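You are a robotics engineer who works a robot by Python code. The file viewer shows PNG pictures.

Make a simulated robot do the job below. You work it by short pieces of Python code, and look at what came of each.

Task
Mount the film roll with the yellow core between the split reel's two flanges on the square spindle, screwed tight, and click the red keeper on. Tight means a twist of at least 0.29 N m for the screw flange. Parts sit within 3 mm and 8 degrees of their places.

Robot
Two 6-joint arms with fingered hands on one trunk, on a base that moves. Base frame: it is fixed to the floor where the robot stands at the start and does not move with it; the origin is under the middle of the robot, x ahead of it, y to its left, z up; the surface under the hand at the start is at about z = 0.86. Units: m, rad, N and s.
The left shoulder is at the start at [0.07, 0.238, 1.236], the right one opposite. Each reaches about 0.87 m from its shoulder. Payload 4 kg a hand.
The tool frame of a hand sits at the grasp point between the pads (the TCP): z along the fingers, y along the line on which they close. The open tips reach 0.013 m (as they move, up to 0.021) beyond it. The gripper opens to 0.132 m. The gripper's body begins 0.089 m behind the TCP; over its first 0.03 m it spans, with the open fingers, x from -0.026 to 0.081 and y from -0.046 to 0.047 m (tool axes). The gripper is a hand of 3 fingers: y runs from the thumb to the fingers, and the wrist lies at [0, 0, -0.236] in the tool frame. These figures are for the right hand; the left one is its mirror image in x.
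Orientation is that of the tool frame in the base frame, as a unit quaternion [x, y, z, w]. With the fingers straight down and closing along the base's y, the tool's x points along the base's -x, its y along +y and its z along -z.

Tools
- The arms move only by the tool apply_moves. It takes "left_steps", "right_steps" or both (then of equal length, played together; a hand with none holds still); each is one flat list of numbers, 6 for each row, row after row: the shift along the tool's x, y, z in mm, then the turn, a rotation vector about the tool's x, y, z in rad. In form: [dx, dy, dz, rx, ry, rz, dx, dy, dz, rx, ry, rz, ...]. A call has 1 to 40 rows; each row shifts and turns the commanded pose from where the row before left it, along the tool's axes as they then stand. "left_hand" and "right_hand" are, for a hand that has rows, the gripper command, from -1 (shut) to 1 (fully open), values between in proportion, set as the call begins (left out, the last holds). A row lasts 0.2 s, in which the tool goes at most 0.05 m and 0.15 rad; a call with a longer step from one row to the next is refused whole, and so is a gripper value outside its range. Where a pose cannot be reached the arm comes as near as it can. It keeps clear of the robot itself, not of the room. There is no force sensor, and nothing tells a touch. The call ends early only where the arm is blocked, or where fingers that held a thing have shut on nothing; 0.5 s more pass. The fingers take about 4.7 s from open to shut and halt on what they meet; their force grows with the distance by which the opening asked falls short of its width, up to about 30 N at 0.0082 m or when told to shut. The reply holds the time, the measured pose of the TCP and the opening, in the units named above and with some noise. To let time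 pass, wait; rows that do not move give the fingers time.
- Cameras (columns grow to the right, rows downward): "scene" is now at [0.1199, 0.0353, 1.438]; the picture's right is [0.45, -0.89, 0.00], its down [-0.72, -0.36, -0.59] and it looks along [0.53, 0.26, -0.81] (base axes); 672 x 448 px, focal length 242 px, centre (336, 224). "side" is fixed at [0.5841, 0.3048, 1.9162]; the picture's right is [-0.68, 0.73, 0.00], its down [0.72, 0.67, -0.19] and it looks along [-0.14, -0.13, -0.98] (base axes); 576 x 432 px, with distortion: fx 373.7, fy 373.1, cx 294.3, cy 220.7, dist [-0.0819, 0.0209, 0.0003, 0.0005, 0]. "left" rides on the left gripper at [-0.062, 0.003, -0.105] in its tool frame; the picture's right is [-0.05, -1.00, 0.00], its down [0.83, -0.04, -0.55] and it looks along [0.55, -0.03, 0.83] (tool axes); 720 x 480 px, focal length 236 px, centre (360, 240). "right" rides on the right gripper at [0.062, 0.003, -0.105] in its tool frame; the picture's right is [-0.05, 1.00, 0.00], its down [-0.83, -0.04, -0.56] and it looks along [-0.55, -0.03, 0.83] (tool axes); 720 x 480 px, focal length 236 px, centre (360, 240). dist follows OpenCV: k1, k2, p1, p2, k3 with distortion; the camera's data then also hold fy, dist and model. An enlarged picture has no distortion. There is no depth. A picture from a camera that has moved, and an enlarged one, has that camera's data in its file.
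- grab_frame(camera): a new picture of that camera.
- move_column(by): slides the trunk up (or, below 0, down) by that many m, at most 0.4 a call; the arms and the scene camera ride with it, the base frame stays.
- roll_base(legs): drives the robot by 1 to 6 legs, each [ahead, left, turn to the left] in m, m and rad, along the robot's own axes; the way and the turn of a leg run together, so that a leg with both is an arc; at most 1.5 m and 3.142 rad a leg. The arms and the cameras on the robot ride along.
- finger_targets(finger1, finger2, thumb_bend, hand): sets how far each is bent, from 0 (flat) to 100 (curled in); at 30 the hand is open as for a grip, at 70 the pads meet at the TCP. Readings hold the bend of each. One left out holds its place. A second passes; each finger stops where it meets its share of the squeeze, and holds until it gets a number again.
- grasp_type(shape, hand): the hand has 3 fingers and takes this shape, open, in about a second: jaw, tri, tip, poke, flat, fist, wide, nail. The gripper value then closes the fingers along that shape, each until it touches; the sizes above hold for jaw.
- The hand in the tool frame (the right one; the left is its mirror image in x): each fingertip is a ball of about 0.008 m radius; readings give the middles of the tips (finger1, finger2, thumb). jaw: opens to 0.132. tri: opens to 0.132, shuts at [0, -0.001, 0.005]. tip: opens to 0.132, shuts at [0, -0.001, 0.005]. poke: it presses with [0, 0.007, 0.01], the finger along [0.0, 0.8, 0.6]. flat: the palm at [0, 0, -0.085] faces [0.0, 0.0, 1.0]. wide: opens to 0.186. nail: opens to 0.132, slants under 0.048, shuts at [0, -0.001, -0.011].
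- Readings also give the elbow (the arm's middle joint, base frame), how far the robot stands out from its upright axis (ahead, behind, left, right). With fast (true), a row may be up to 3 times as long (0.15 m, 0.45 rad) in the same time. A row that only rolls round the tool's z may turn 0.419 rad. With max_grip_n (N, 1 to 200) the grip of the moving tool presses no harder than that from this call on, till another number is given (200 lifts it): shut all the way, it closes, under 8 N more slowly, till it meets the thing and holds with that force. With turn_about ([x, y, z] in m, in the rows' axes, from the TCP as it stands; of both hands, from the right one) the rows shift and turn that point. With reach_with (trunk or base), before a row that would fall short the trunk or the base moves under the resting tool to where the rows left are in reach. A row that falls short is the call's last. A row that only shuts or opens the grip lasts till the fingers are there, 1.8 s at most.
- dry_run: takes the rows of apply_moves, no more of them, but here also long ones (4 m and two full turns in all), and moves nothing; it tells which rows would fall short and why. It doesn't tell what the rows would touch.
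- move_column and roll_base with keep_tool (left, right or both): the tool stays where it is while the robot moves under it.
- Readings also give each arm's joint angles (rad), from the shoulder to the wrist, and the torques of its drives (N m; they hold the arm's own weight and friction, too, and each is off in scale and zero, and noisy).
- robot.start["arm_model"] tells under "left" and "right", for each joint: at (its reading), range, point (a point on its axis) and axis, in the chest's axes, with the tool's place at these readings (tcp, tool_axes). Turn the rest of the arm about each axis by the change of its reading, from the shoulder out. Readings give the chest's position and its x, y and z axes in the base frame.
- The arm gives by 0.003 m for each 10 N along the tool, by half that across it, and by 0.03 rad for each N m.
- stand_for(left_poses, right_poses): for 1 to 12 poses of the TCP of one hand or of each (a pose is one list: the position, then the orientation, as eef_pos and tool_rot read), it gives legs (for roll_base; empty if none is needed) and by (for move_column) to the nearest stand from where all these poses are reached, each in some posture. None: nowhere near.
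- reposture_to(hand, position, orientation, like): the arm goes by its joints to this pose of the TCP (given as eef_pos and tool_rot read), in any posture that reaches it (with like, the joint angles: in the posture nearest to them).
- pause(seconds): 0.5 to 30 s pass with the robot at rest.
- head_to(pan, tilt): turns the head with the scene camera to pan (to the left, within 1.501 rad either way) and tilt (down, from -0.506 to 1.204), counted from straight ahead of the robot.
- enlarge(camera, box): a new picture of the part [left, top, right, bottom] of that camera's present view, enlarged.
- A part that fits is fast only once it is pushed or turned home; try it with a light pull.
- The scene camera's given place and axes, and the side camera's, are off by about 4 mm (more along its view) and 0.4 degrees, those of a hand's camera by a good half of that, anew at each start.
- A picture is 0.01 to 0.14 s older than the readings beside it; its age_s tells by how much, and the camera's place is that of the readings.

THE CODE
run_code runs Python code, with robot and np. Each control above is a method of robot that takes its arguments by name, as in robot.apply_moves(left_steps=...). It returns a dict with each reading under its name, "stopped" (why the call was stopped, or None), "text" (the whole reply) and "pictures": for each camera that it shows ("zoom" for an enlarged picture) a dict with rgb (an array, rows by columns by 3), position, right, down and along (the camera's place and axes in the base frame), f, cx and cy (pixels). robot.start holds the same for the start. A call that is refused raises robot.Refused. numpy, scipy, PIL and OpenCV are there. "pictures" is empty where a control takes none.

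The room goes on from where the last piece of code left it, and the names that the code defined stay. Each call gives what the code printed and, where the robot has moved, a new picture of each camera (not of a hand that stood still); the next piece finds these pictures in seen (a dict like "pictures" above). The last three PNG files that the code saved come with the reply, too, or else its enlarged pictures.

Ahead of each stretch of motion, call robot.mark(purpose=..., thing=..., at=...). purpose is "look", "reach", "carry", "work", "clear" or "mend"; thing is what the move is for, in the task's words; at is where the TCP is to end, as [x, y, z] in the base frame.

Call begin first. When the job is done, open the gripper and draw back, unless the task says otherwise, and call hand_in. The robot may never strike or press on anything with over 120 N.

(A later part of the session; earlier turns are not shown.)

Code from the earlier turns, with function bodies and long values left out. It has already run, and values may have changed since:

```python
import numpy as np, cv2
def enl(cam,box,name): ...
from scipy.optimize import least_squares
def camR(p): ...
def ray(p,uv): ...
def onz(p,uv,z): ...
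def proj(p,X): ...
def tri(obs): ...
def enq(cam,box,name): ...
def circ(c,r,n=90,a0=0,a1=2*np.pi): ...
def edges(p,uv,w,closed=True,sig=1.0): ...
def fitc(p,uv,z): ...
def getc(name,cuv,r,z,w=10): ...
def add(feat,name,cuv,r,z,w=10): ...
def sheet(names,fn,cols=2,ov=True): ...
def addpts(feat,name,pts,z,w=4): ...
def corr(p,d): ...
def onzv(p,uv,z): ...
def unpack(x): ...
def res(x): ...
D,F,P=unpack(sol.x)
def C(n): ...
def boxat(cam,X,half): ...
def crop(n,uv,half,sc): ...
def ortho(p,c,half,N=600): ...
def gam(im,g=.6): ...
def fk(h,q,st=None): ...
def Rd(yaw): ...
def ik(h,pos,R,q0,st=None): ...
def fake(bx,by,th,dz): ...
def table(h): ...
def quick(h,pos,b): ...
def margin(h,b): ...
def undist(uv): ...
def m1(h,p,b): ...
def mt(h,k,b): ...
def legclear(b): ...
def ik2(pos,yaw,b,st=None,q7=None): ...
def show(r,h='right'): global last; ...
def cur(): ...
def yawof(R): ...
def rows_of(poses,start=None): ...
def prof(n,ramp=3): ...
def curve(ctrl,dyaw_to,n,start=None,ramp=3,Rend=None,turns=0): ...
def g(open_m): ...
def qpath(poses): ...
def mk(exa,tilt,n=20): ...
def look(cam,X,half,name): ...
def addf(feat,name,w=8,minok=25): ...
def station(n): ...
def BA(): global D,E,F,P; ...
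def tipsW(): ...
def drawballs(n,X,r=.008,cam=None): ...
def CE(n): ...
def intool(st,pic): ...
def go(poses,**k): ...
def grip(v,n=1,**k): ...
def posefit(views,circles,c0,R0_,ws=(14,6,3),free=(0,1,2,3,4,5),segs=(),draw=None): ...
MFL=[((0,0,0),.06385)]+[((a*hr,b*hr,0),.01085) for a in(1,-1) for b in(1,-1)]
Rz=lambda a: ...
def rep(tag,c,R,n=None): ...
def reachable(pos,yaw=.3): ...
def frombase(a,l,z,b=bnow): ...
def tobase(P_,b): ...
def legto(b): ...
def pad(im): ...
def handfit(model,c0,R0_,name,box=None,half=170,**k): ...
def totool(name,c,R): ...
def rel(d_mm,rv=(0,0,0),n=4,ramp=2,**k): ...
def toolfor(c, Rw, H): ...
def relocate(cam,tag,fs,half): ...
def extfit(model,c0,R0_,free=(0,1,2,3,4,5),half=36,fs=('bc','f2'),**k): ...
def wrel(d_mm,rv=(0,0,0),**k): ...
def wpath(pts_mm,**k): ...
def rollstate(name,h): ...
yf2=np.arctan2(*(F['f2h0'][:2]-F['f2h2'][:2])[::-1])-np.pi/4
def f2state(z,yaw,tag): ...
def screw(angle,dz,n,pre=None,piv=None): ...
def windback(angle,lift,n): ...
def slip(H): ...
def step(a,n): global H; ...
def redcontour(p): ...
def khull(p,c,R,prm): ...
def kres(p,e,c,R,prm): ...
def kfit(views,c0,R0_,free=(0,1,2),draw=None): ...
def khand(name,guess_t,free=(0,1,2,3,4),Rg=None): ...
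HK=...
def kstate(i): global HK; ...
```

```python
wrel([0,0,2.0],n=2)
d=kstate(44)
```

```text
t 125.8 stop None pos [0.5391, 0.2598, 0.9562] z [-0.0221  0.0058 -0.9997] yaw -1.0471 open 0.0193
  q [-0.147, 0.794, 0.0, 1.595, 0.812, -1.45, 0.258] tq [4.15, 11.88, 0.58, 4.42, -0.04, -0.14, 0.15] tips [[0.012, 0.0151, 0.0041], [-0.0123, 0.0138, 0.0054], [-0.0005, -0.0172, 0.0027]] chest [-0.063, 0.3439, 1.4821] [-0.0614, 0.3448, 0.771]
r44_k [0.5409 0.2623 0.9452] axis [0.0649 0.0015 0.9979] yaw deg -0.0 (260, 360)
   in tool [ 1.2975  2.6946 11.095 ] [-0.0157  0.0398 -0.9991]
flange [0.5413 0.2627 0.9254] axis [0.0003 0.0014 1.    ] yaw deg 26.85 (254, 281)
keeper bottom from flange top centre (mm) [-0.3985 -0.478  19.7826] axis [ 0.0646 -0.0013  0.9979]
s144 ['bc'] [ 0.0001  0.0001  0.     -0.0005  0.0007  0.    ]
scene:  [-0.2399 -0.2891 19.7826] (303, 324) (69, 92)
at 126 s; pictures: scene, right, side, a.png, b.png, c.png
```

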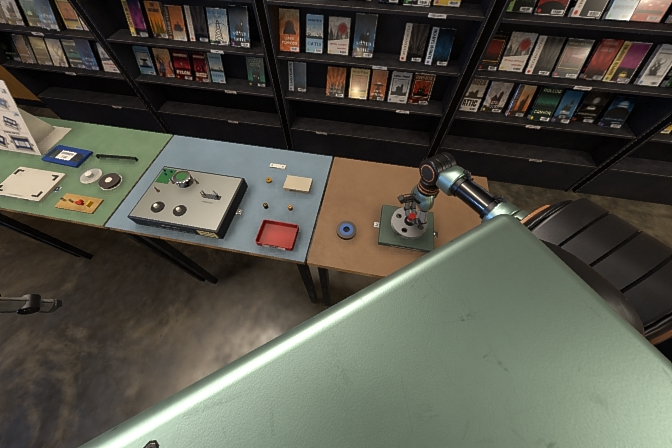

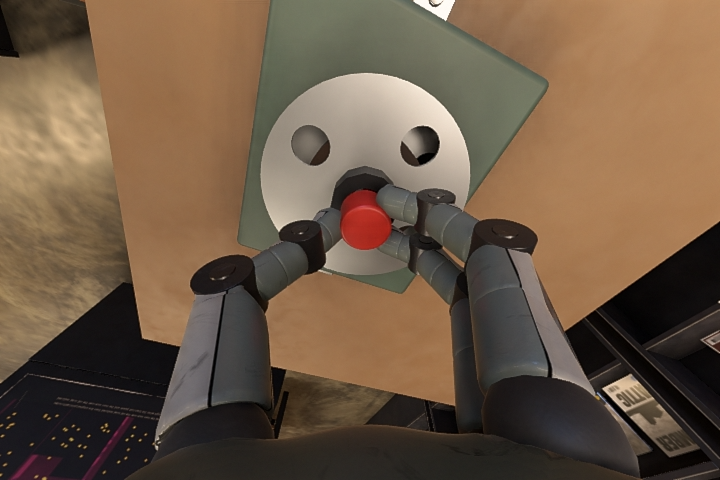

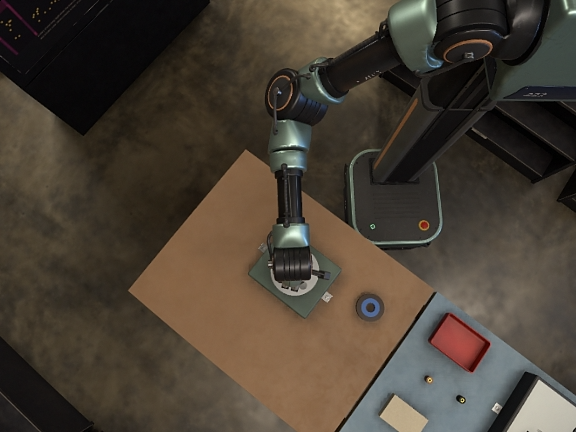

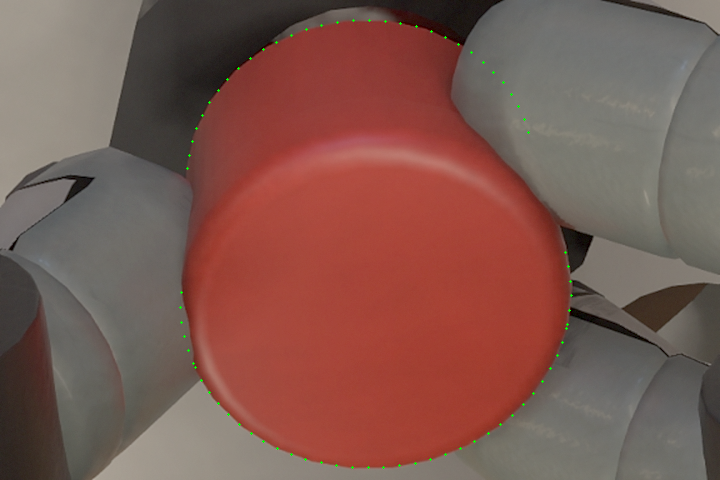

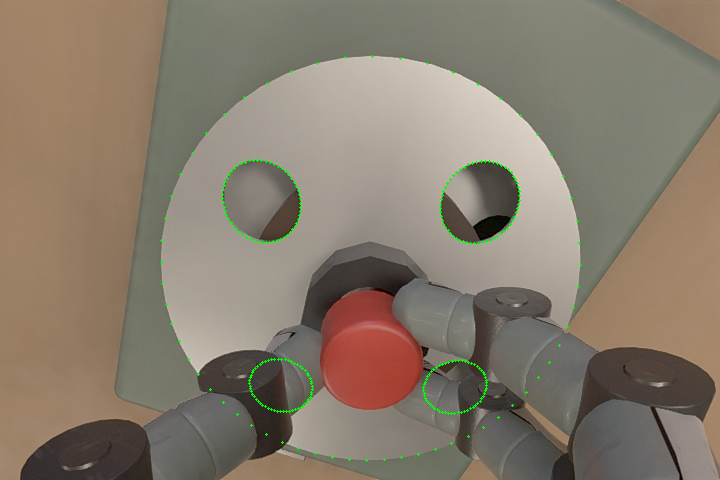

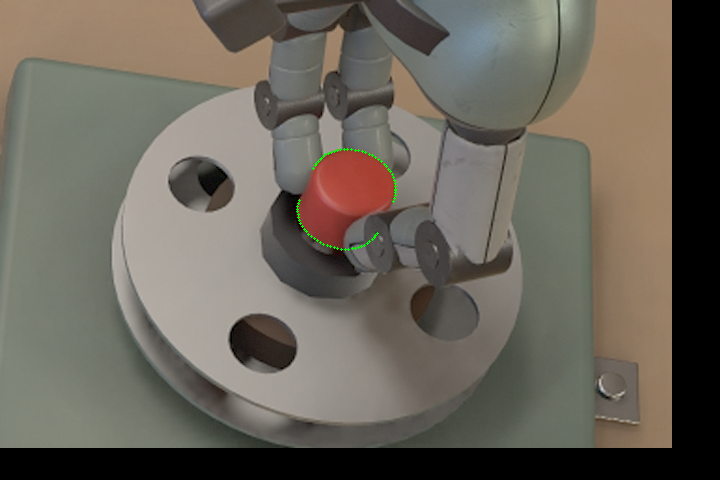

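```python
robot.mark(purpose='mend',thing='red keeper',at=[.5391,.2600,.971])
wrel([0,0,15.0],n=4)
d=kstate(45)
```

```text
t 126.9 stop None pos [0.5392, 0.2599, 0.9698] z [-0.0221  0.0058 -0.9997] yaw -1.0471 open 0.0185
  q [-0.161, 0.833, 0.0, 1.637, 0.846, -1.463, 0.29] tq [3.98, 13.0, 0.24, 4.48, -0.04, -0.08, 0.13] tips [[0.012, 0.0151, 0.0041], [-0.0123, 0.0138, 0.0054], [-0.0005, -0.0172, 0.0027]] chest [-0.0625, 0.3437, 1.4821] [-0.0614, 0.3448, 0.771]
r45_k [0.5404 0.2623 0.9568] axis [ 0.0632 -0.0087  0.998 ] yaw deg 0.02 (253, 352)
   in tool [ 1.4216  2.7183 11.3434] [-0.0227  0.0344 -0.9991]
flange [0.5413 0.2628 0.9239] axis [-0.0023 -0.      1.    ] yaw deg 26.89 (247, 280)
keeper bottom from flange top centre (mm) [-0.7732 -0.4758 32.9122] axis [ 0.0655 -0.01    0.9978]
s145 ['bc'] [ 0.0001  0.      0.     -0.0004  0.0006  0.    ]
scene:  [-0.7182 -0.3161 32.9122] (290, 305) (69, 93)
at 127 s; pictures: scene, right, side, a.png, b.png, c.png
```

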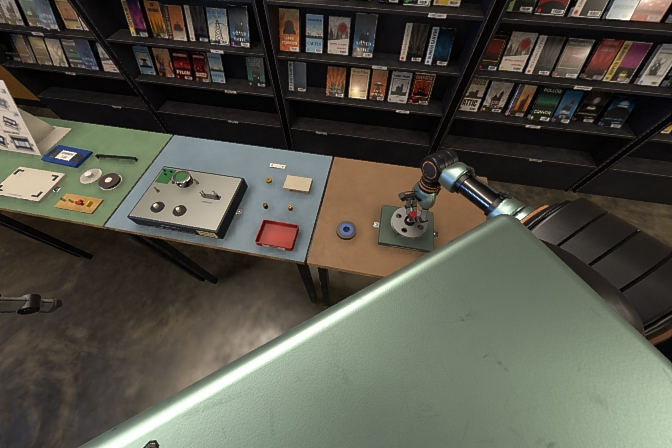

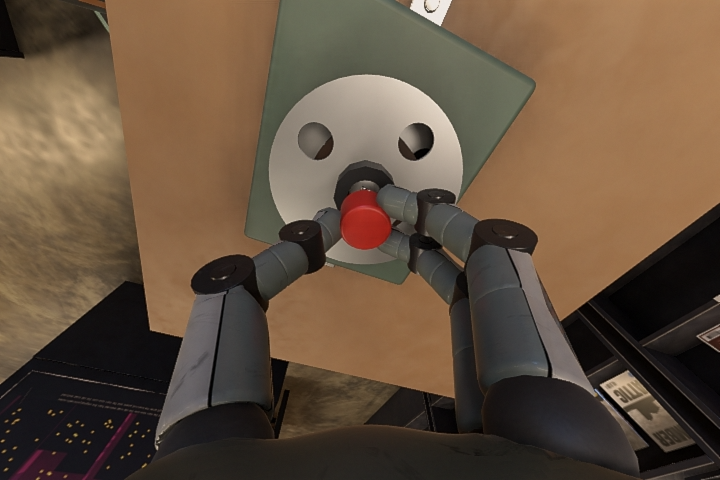

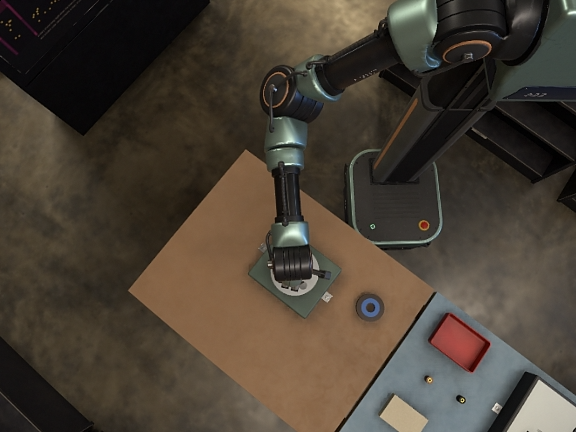

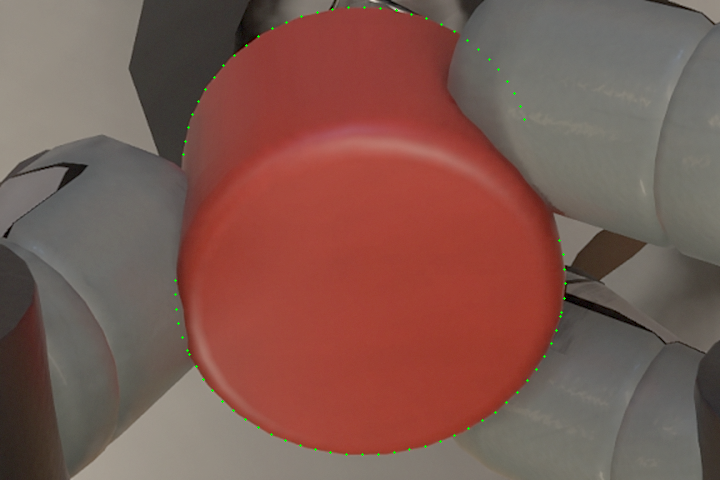

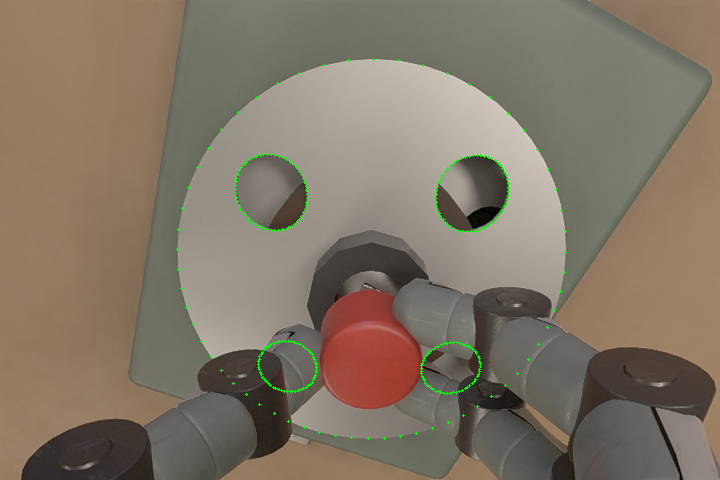

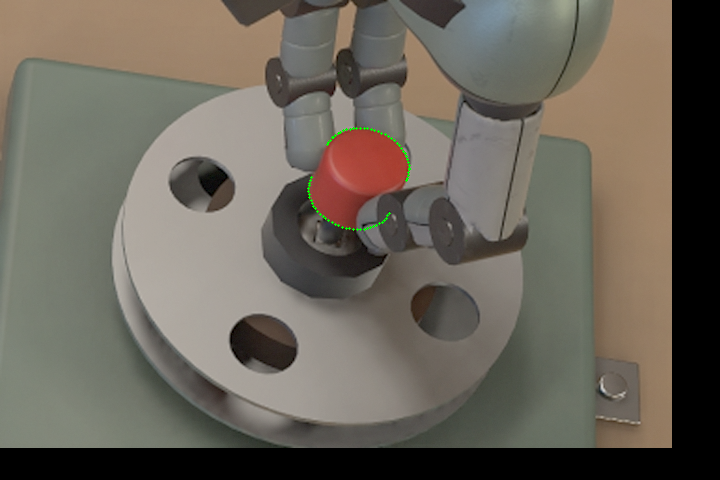

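```python
robot.mark(purpose='mend',thing='red keeper',at=[.5389,.2598,.951])
wrel([.05,.5,-3.5],[-.01,-.06,0],n=2)
d=kstate(46)
if np.hypot(*d[:2])<1.0:
    wrel([-d[0]*.8,-d[1]*.8,-(d[2]-22.5)],n=3)
    d=kstate(47)
    if d[2]<23.5:
        robot.mark(purpose='work',thing='red keeper',at=[.5389,.2598,.951])
        z_in0=HK[2][2]; free_h=d[2]; press=d[2]-14.5+7.0
        wrel([-d[0]*.7,-d[1]*.7,-press],n=6)
        d=kstate(48)
```

```text
t 127.6 stop None pos [0.5382, 0.261, 0.967] z [ 0.0337 -0.0056 -0.9994] yaw -1.0469 open 0.0185
  q [-0.188, 0.824, 0.0, 1.677, 0.782, -1.435, 0.325] tq [3.24, 11.27, 0.06, 5.04, -0.18, -0.1, 0.26] tips [[0.012, 0.0151, 0.0041], [-0.0123, 0.0138, 0.0054], [-0.0005, -0.0172, 0.0027]] chest [-0.0628, 0.3436, 1.4821] [-0.0614, 0.3448, 0.771]
r46_k [0.5403 0.2624 0.9555] axis [0.0086 0.0063 0.9999] yaw deg -0.0 (237, 343)
   in tool [ 1.4228  2.712  11.2989] [-0.0194  0.0356 -0.9992]
flange [0.5401 0.2622 0.9247] axis [ 0.0007 -0.0009  1.    ] yaw deg 26.98 (245, 270)
keeper bottom from flange top centre (mm) [ 0.1281  0.1635 30.757 ] axis [0.008  0.0058 1.    ]
s146 ['bc'] [ 0.0001  0.      0.     -0.0004  0.0006  0.    ]
scene:  [ 0.247   0.2914 30.757 ] (298, 320) (69, 92)
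t 128.5 stop None pos [0.5391, 0.2608, 0.9586] z [ 0.0337 -0.0057 -0.9994] yaw -1.0497 open 0.0185
  q [-0.18, 0.798, 0.0, 1.649, 0.763, -1.428, 0.302] tq [4.86, 11.79, -0.06, 4.82, -0.24, -0.01, 0.28] tips [[0.012, 0.0151, 0.0041], [-0.0123, 0.0138, 0.0054], [-0.0005, -0.0172, 0.0027]] chest [-0.0627, 0.3437, 1.4821] [-0.0614, 0.3448, 0.771]
r47_k [0.5426 0.2632 0.9475] axis [0.0172 0.002  0.9999] yaw deg -0.0 (266, 369)
   in tool [ 1.4235  2.6046 11.3274] [-0.0268  0.0388 -0.9989]
flange [0.5421 0.2632 0.9257] axis [-0.0001 -0.0005  1.    ] yaw deg 26.9 (248, 281)
keeper bottom from flange top centre (mm) [ 0.5628 -0.0142 21.808 ] axis [0.0172 0.0011 0.9999]
s147 ['bc'] [ 0.0001  0.0001  0.     -0.0004  0.0006  0.    ]
scene:  [ 0.6037  0.1399 21.808 ] (296, 320) (70, 91)
t 130.0 stop None pos [0.5385, 0.2612, 0.9499] z [ 0.0364 -0.0048 -0.9993] yaw -1.0442 open 0.0195
  q [-0.168, 0.768, 0.0, 1.616, 0.735, -1.414, 0.278] tq [2.88, 7.27, -0.02, 2.44, -0.05, 0.37, 0.15] tips [[0.0119, 0.0137, 0.003], [-0.0116, 0.013, 0.0043], [-0.0001, -0.016, 0.0015]] chest [-0.0645, 0.3436, 1.4812] [-0.0614, 0.3448, 0.771]
r48_k [0.5405 0.2623 0.9403] axis [0.0075 0.0004 1.    ] yaw deg -0.0 (208, 316)
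   in tool [1.3429 2.4724 9.7313] [-0.0276  0.0356 -0.999 ]
flange [0.5405 0.2624 0.9258] axis [-0.0029 -0.0004  1.    ] yaw deg 26.96 (258, 285)
keeper bottom from flange top centre (mm) [ 0.0583 -0.1005 14.4564] axis [ 0.0104 -0.0007  0.9999]
s148 ['bc'] [ 0.0001  0.0001  0.     -0.0005  0.0005  0.    ]
scene:  [ 0.1149 -0.0314 14.4564] (296, 321) (68, 93)
at 130 s; pictures: scene, right, side, a.png, b.png, c.png
```

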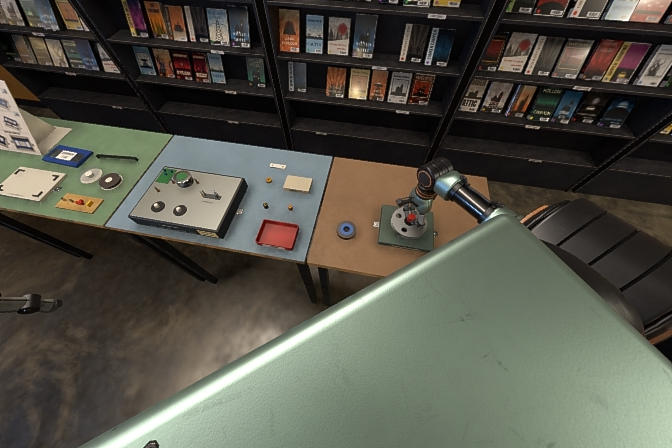

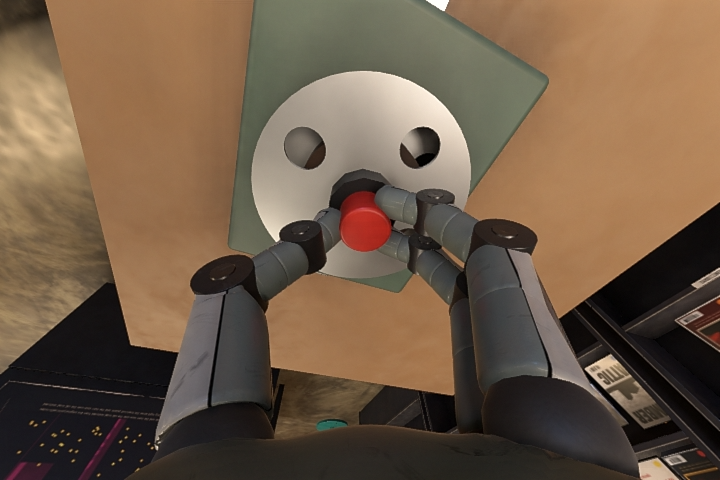

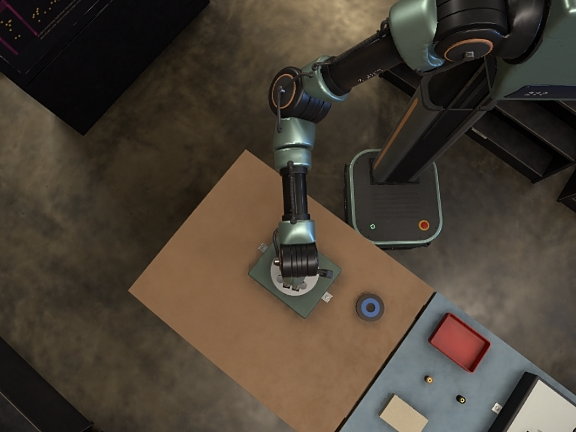

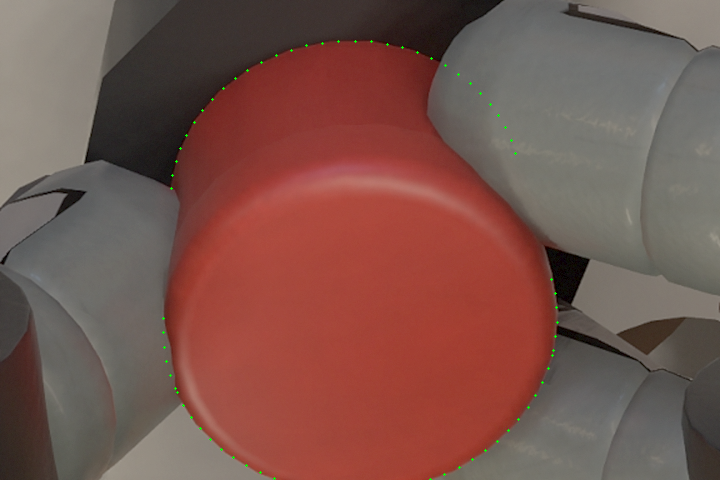

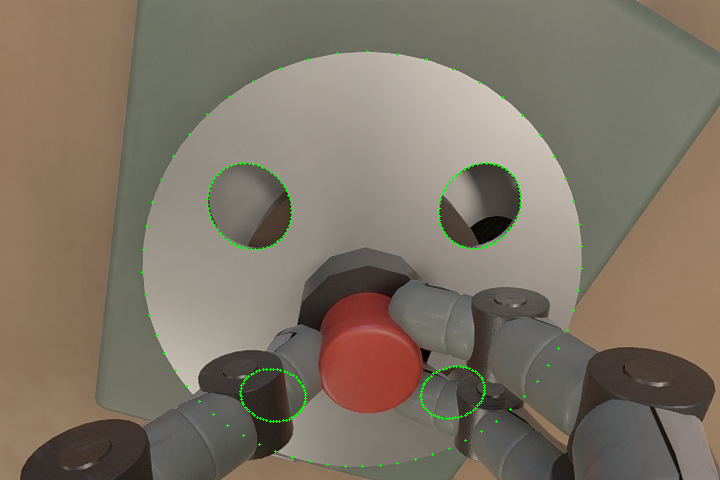

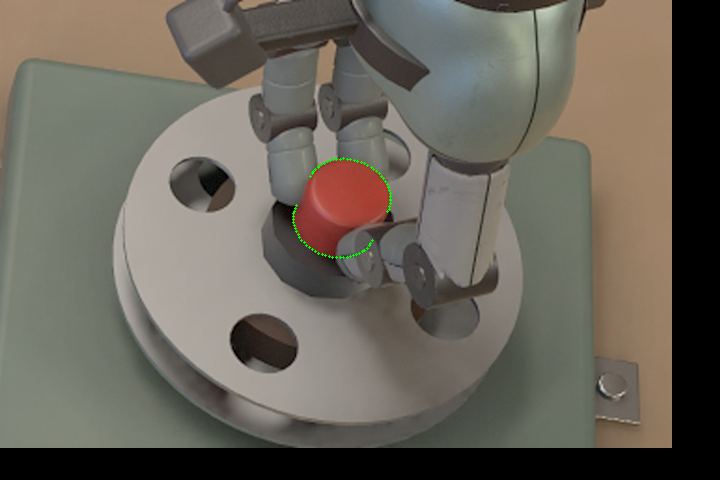

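```python
wrel([0,0,7.4],n=4)
d=kstate(49); print('free height would be',14.5+.4+(z_in0-HK[2][2])*1000)
```

```text
t 131.3 stop None pos [0.5388, 0.2605, 0.9506] z [ 0.0347 -0.0038 -0.9994] yaw -1.0442 open 0.0191
  q [-0.178, 0.78, 0.0, 1.63, 0.745, -1.414, 0.288] tq [4.34, 12.78, 0.44, 4.74, -0.21, -0.21, 0.29] tips [[0.0119, 0.014, 0.0038], [-0.0119, 0.0134, 0.005], [0.0005, -0.0171, 0.0026]] chest [-0.0609, 0.3444, 1.4811] [-0.0613, 0.3449, 0.771]
r49_k [0.5409 0.2635 0.9393] axis [0.0045 0.007  1.    ] yaw deg -0.0 (229, 338)
   in tool [ 1.5155  2.6121 10.5307] [-0.0173  0.0339 -0.9993]
flange [0.5409 0.2636 0.9248] axis [-0.0017 -0.0007  1.    ] yaw deg 27.0 (260, 284)
keeper bottom from flange top centre (mm) [ 0.0164 -0.1099 14.5499] axis [0.0062 0.0063 1.    ]
s149 ['bc'] [ 0.0001  0.0001  0.     -0.0005  0.0006  0.    ]
scene:  [ 0.0352 -0.0787 14.5499] (289, 314) (69, 91)
free height would be 15.696619840789145
at 131 s; pictures: scene, side, a.png, b.png, c.png
```

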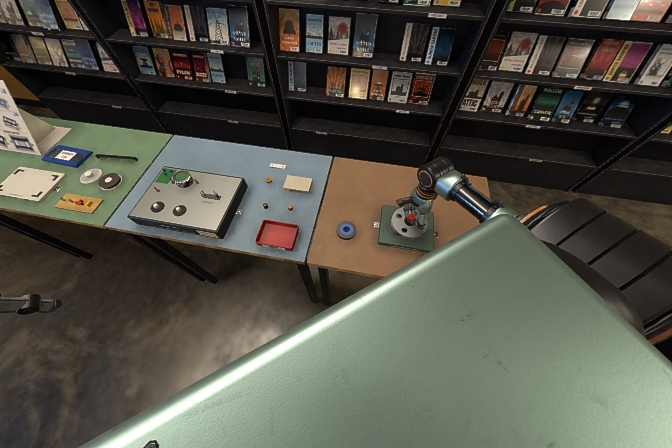

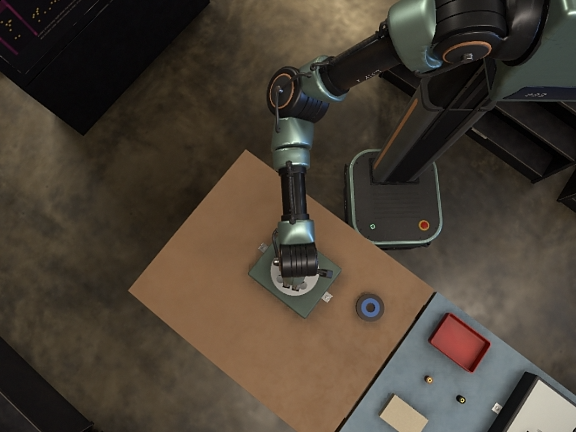

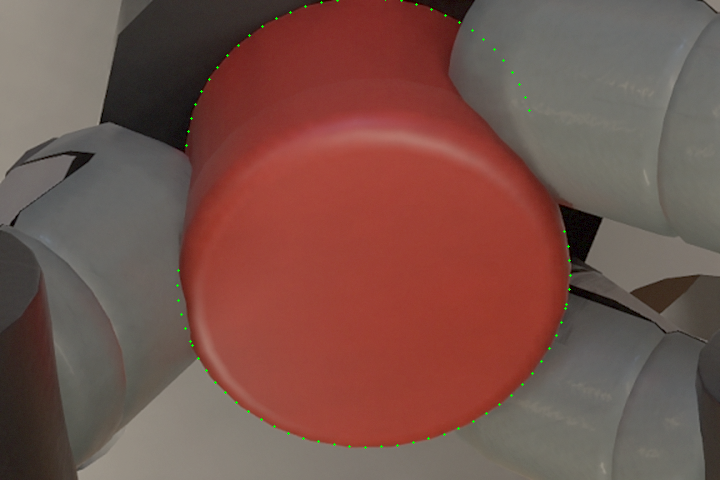

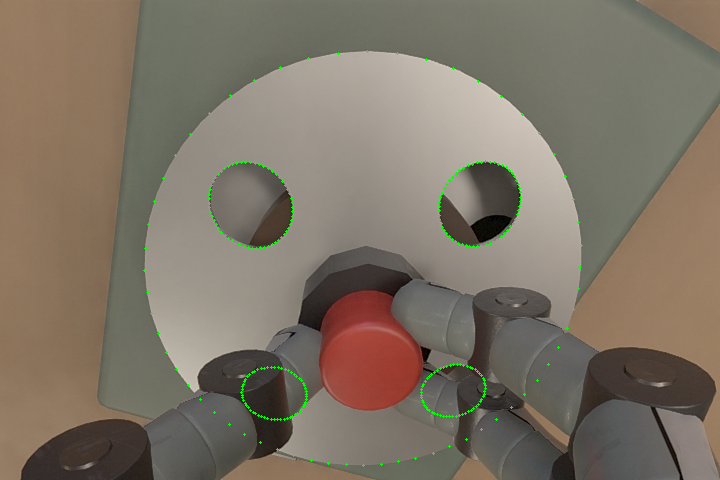

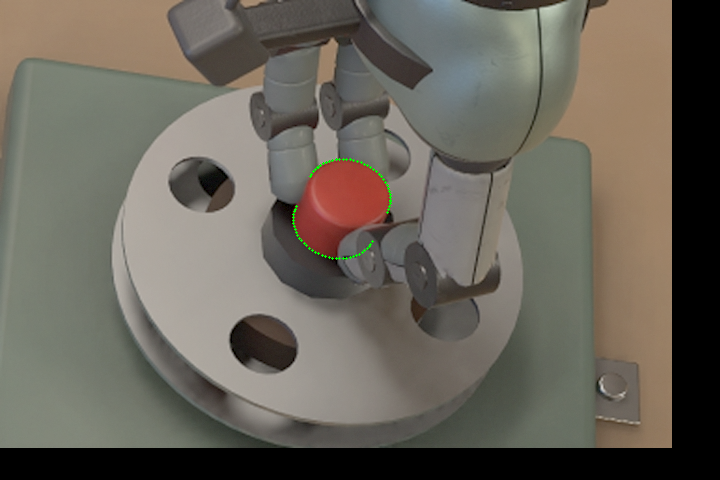

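```python
wrel([0,0,.7],n=1)
d=kstate(50)
```

```text
t 132.0 stop None pos [0.5389, 0.2606, 0.9508] z [ 0.031  -0.0063 -0.9995] yaw -1.047 open 0.0185
  q [-0.175, 0.777, 0.0, 1.63, 0.744, -1.419, 0.288] tq [4.78, 11.7, 0.12, 5.21, -0.38, 0.24, 0.16] tips [[0.0119, 0.014, 0.0038], [-0.0119, 0.0134, 0.005], [0.0005, -0.0171, 0.0026]] chest [-0.0607, 0.344, 1.4811] [-0.0614, 0.3448, 0.771]
r50_k [0.5406 0.2614 0.9398] axis [0.0062 0.0036 1.    ] yaw deg -0.0 (246, 352)
   in tool [ 1.5198  2.5465 10.8483] [-0.0202  0.0317 -0.9993]
flange [0.5406 0.2615 0.9253] axis [-0.0012 -0.0012  1.    ] yaw deg 26.92 (256, 280)
keeper bottom from flange top centre (mm) [ 0.022  -0.0986 14.4946] axis [0.0074 0.0034 1.    ]
s150 ['bc'] [ 0.0001  0.0001  0.     -0.0004  0.0006  0.    ]
scene:  [ 0.0764 -0.056  14.4946] (296, 319) (69, 91)
at 132 s; pictures: scene, side, a.png, b.png, c.png
```

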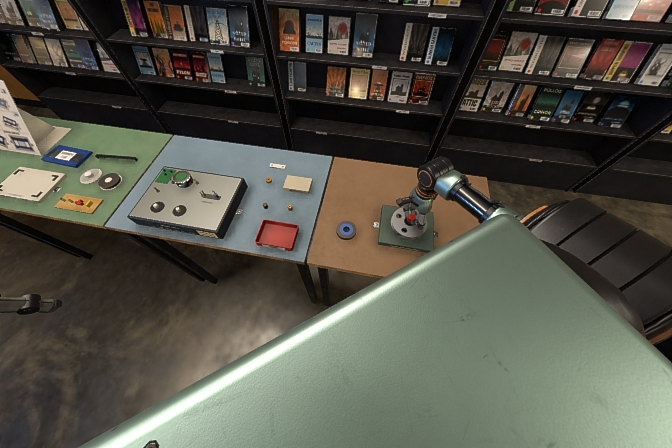

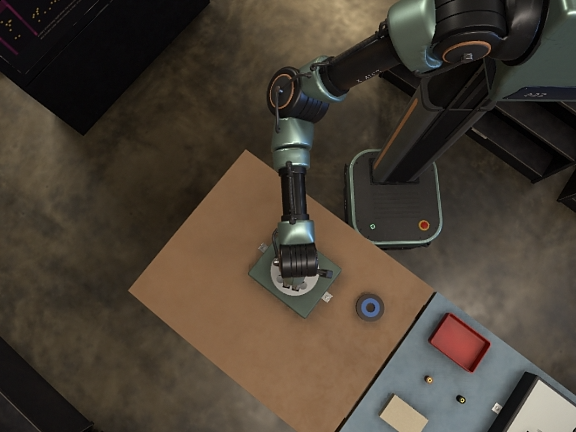

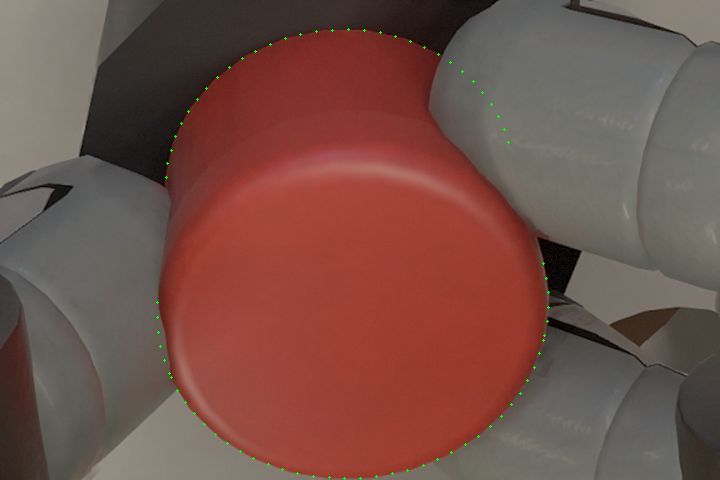

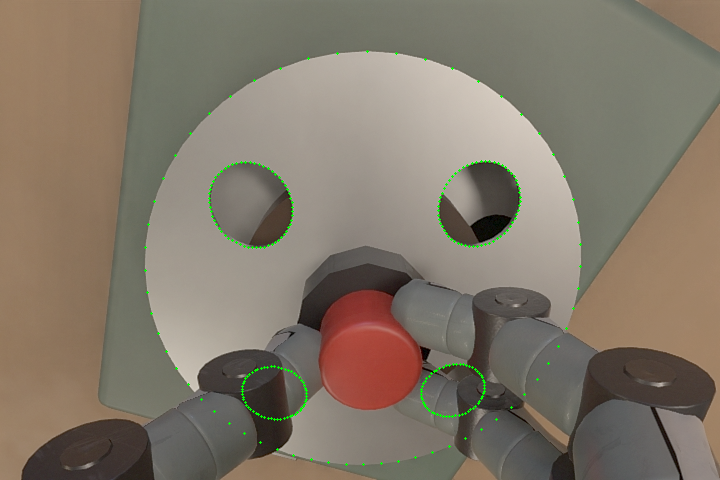

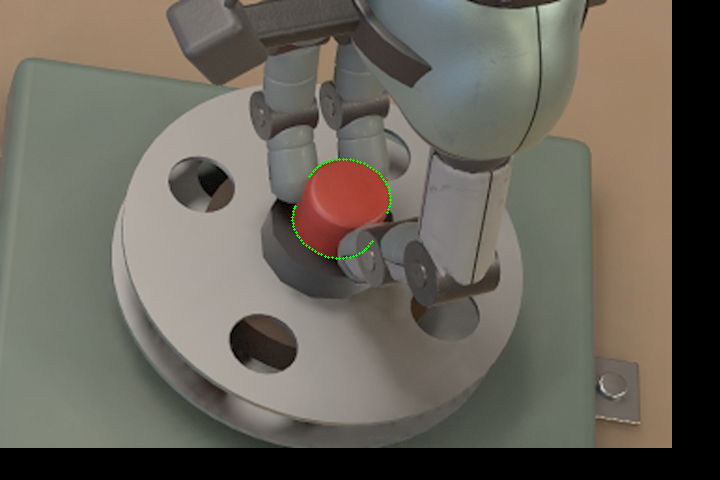

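```python
wrel([0,0,.9],n=1)
d=kstate(51)
```

```text
t 132.7 stop None pos [0.54, 0.2609, 0.9541] z [ 0.0364 -0.0048 -0.9993] yaw -1.0442 open 0.0191
  q [-0.18, 0.787, 0.0, 1.639, 0.75, -1.417, 0.295] tq [4.48, 12.31, 0.38, 5.31, -0.11, -0.09, 0.24] tips [[0.0119, 0.014, 0.0038], [-0.0119, 0.0134, 0.005], [-0.0002, -0.0159, 0.0023]] chest [-0.061, 0.3442, 1.4813] [-0.0614, 0.3448, 0.771]
r51_k [0.5406 0.2619 0.9436] axis [ 0.0364 -0.0036  0.9993] yaw deg 0.0 (225, 342)
   in tool [ 1.6112  2.5176 10.4149] [-0.0435  0.0569 -0.9974]
flange [0.5402 0.262  0.9257] axis [-0.0015  0.0001  1.    ] yaw deg 26.89 (264, 289)
keeper bottom from flange top centre (mm) [ 0.4419 -0.1789 17.871 ] axis [ 0.0379 -0.0051  0.9993]
s151 ['bc'] [ 0.0001  0.0001  0.     -0.0005  0.0006  0.    ]
scene:  [ 0.783  -0.0854 17.871 ] (295, 322) (67, 90)
at 133 s; pictures: scene, right, side, a.png, b.png, c.png
```

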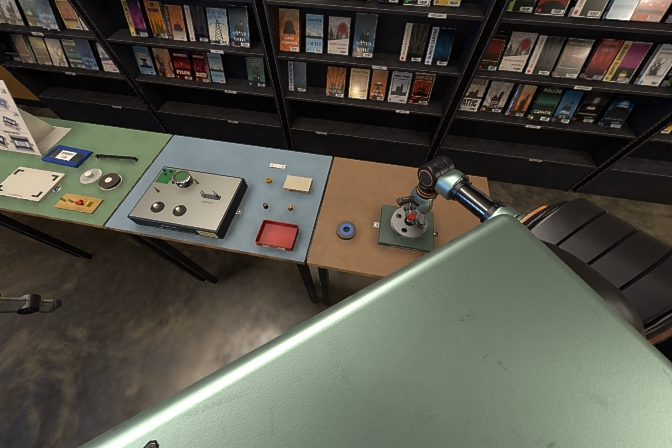

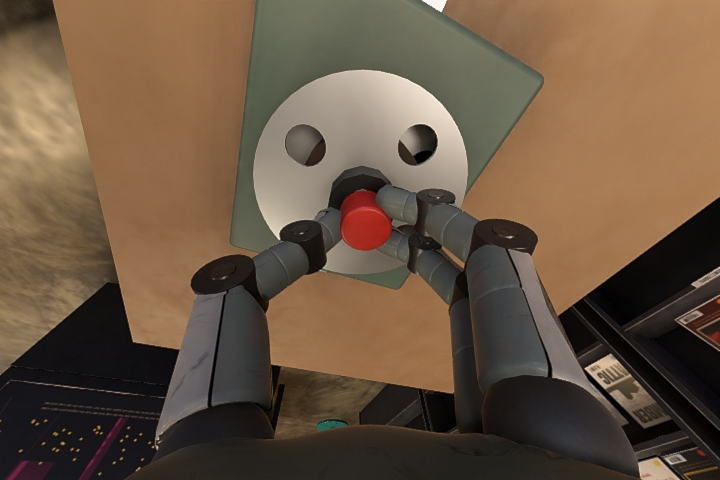

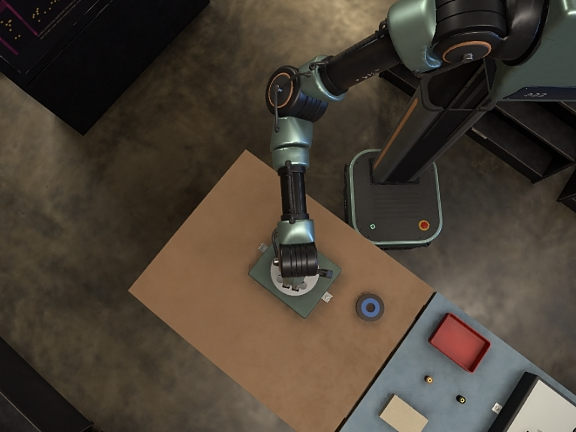

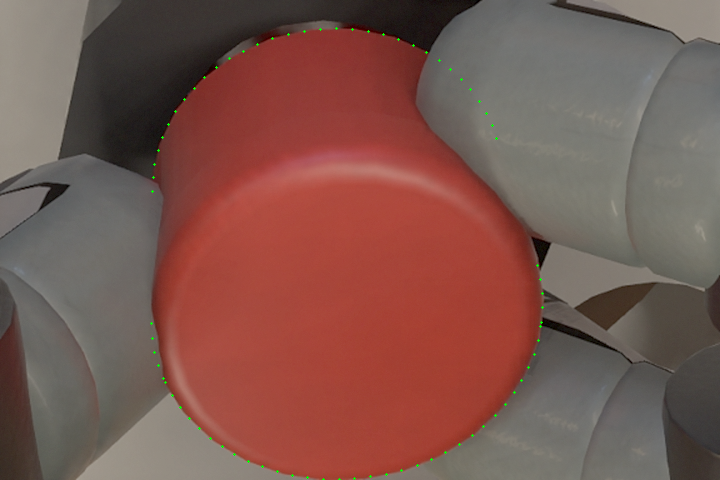

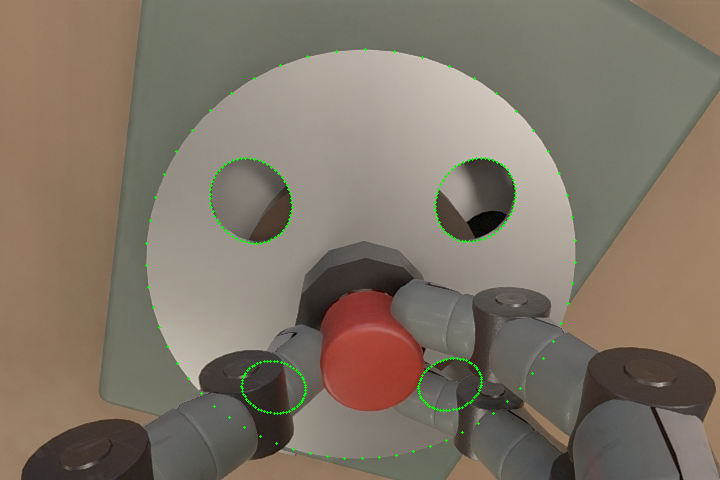

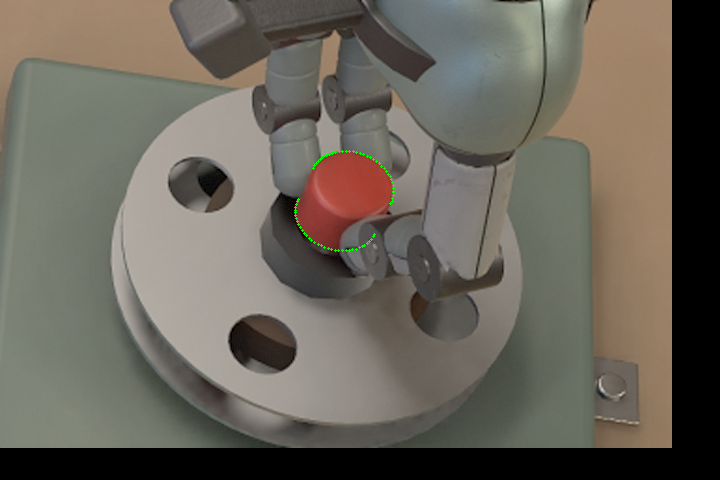

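```python
def nutheight(name,c0,R0_):
    p=C(name); c,R,n=posefit([p],MFL,c0,R0_); out=[]
    uv=edges(p,proj(p,c+circ((0,0,.0145),.0113,120)@R.T),4)
    def res(x):
        o=(p['position']-c)@R; dd=np.c_[(uv[:,0]-p['cx'])/p['f'],(uv[:,1]-p['cy'])/p['f'],np.ones(len(uv))]@camR(p).T@R
        X=o+dd*((x[0]-o[2])/dd[:,2])[:,None]; return (np.linalg.norm(X[:,:2],axis=1)-x[1])*1000
    print(name,least_squares(res,[.0145,.0113],loss='cauchy',f_scale=.1,x_scale=1e-3).x*1000,n)
for nme in('s_f2','r18_f2','r19_f2','r4_f2'): nutheight(nme,F['f2'][:3],Rz(yf2))
robot.mark(purpose='mend',thing='red keeper',at=[.5391,.2600,.970])
wrel([-.5,0,16.0],[0,-.02,0],n=4)
d=kstate(52)
```

```text
s_f2 [13.9917 11.3181] (389, 389)
r18_f2 [13.8947 11.3076] (329, 336)
r19_f2 [13.975  11.3009] (290, 319)
r4_f2 [14.009  11.3358] (370, 375)
t 133.7 stop None pos [0.5385, 0.2599, 0.9683] z [ 0.0518 -0.0022 -0.9987] yaw -1.0449 open 0.0189
  q [-0.209, 0.836, 0.0, 1.696, 0.778, -1.415, 0.342] tq [4.79, 12.31, -0.08, 4.52, -0.08, -0.12, 0.09] tips [[0.0119, 0.014, 0.0038], [-0.0119, 0.0134, 0.005], [-0.0001, -0.0168, 0.0028]] chest [-0.061, 0.3441, 1.4812] [-0.0613, 0.3448, 0.771]
r52_k [0.5399 0.2626 0.9582] axis [0.011  0.0106 0.9999] yaw deg -0.0 (253, 356)
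   in tool [ 1.5194  2.5452 10.4106] [-0.0234  0.0558 -0.9982]
flange [0.54   0.263  0.9253] axis [ 0.0016 -0.0001  1.    ] yaw deg 26.93 (237, 269)
keeper bottom from flange top centre (mm) [-0.1526 -0.4808 32.8991] axis [0.0095 0.0093 0.9999]
s152 ['bc'] [ 0.0001  0.      0.     -0.0004  0.0005  0.    ]
scene:  [-0.117  -0.3662 32.8991] (293, 312) (68, 92)
at 134 s; pictures: scene, right, side, a.png, b.png, c.png
```

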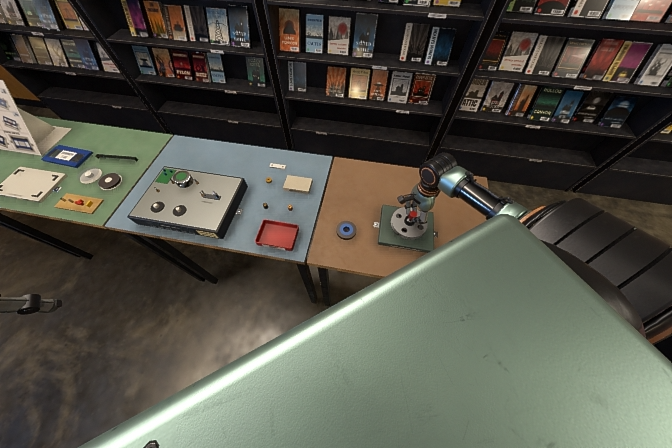

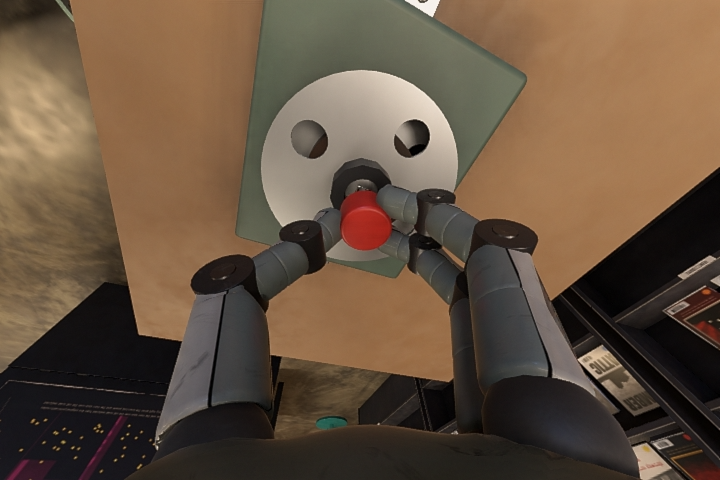

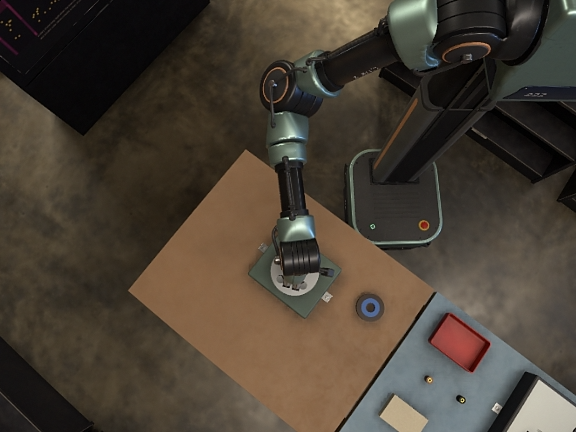

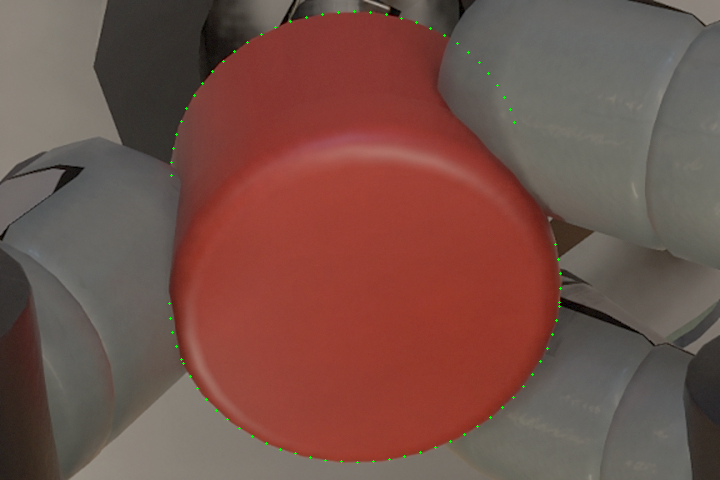

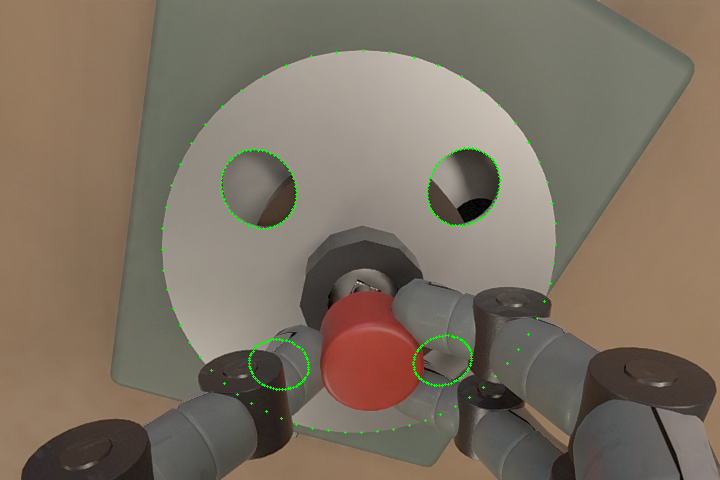

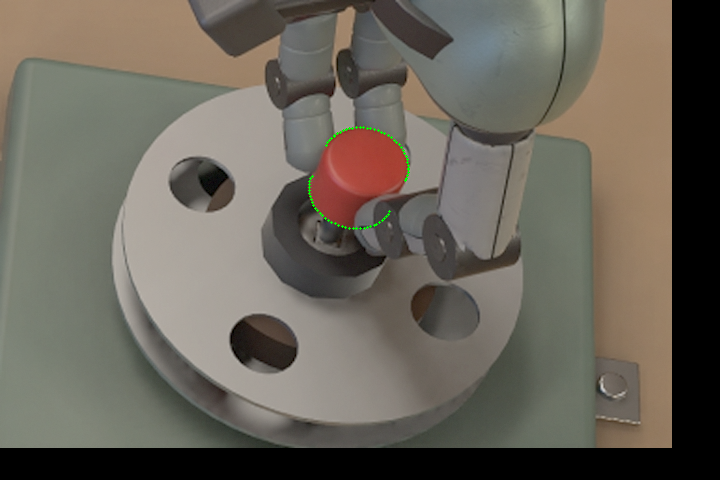

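```python
robot.mark(purpose='work',thing='red keeper',at=[.5386,.2604,.950])
wrel([-.1,.4,-(d[2]-28.5)],n=2)
d=kstate(53)
if np.hypot(*d[:2])<1.0:
    z_in0=HK[2][2]
    wrel([-d[0]*.8-.2,-d[1]*.8,-(d[2]-15.0)],n=5)
    d=kstate(54)
```

```text
t 134.4 stop None pos [0.5379, 0.261, 0.9645] z [ 0.0518 -0.0022 -0.9987] yaw -1.0449 open 0.0189
  q [-0.206, 0.82, 0.0, 1.688, 0.766, -1.412, 0.333] tq [3.83, 11.18, 0.36, 5.1, -0.19, -0.12, 0.13] tips [[0.0119, 0.014, 0.0038], [-0.0119, 0.0134, 0.005], [-0.0001, -0.0168, 0.0028]] chest [-0.0609, 0.3441, 1.4812] [-0.0614, 0.3448, 0.771]
r53_k [0.5406 0.264  0.9527] axis [0.0116 0.0111 0.9999] yaw deg -0.0 (236, 337)
   in tool [ 1.5002  2.5282 10.412 ] [-0.0209  0.0572 -0.9981]
flange [0.5418 0.2639 0.9242] axis [ 0.0003 -0.002   1.    ] yaw deg 27.01 (238, 276)
keeper bottom from flange top centre (mm) [-1.2206  0.1165 28.457 ] axis [0.0113 0.0117 0.9999]
s153 ['bc'] [ 0.0001  0.0001  0.     -0.0005  0.0005  0.    ]
scene:  [-1.2295  0.2385 28.457 ] (295, 313) (69, 90)
at 134 s; pictures: scene, right, side, a.png, b.png, c.png
```

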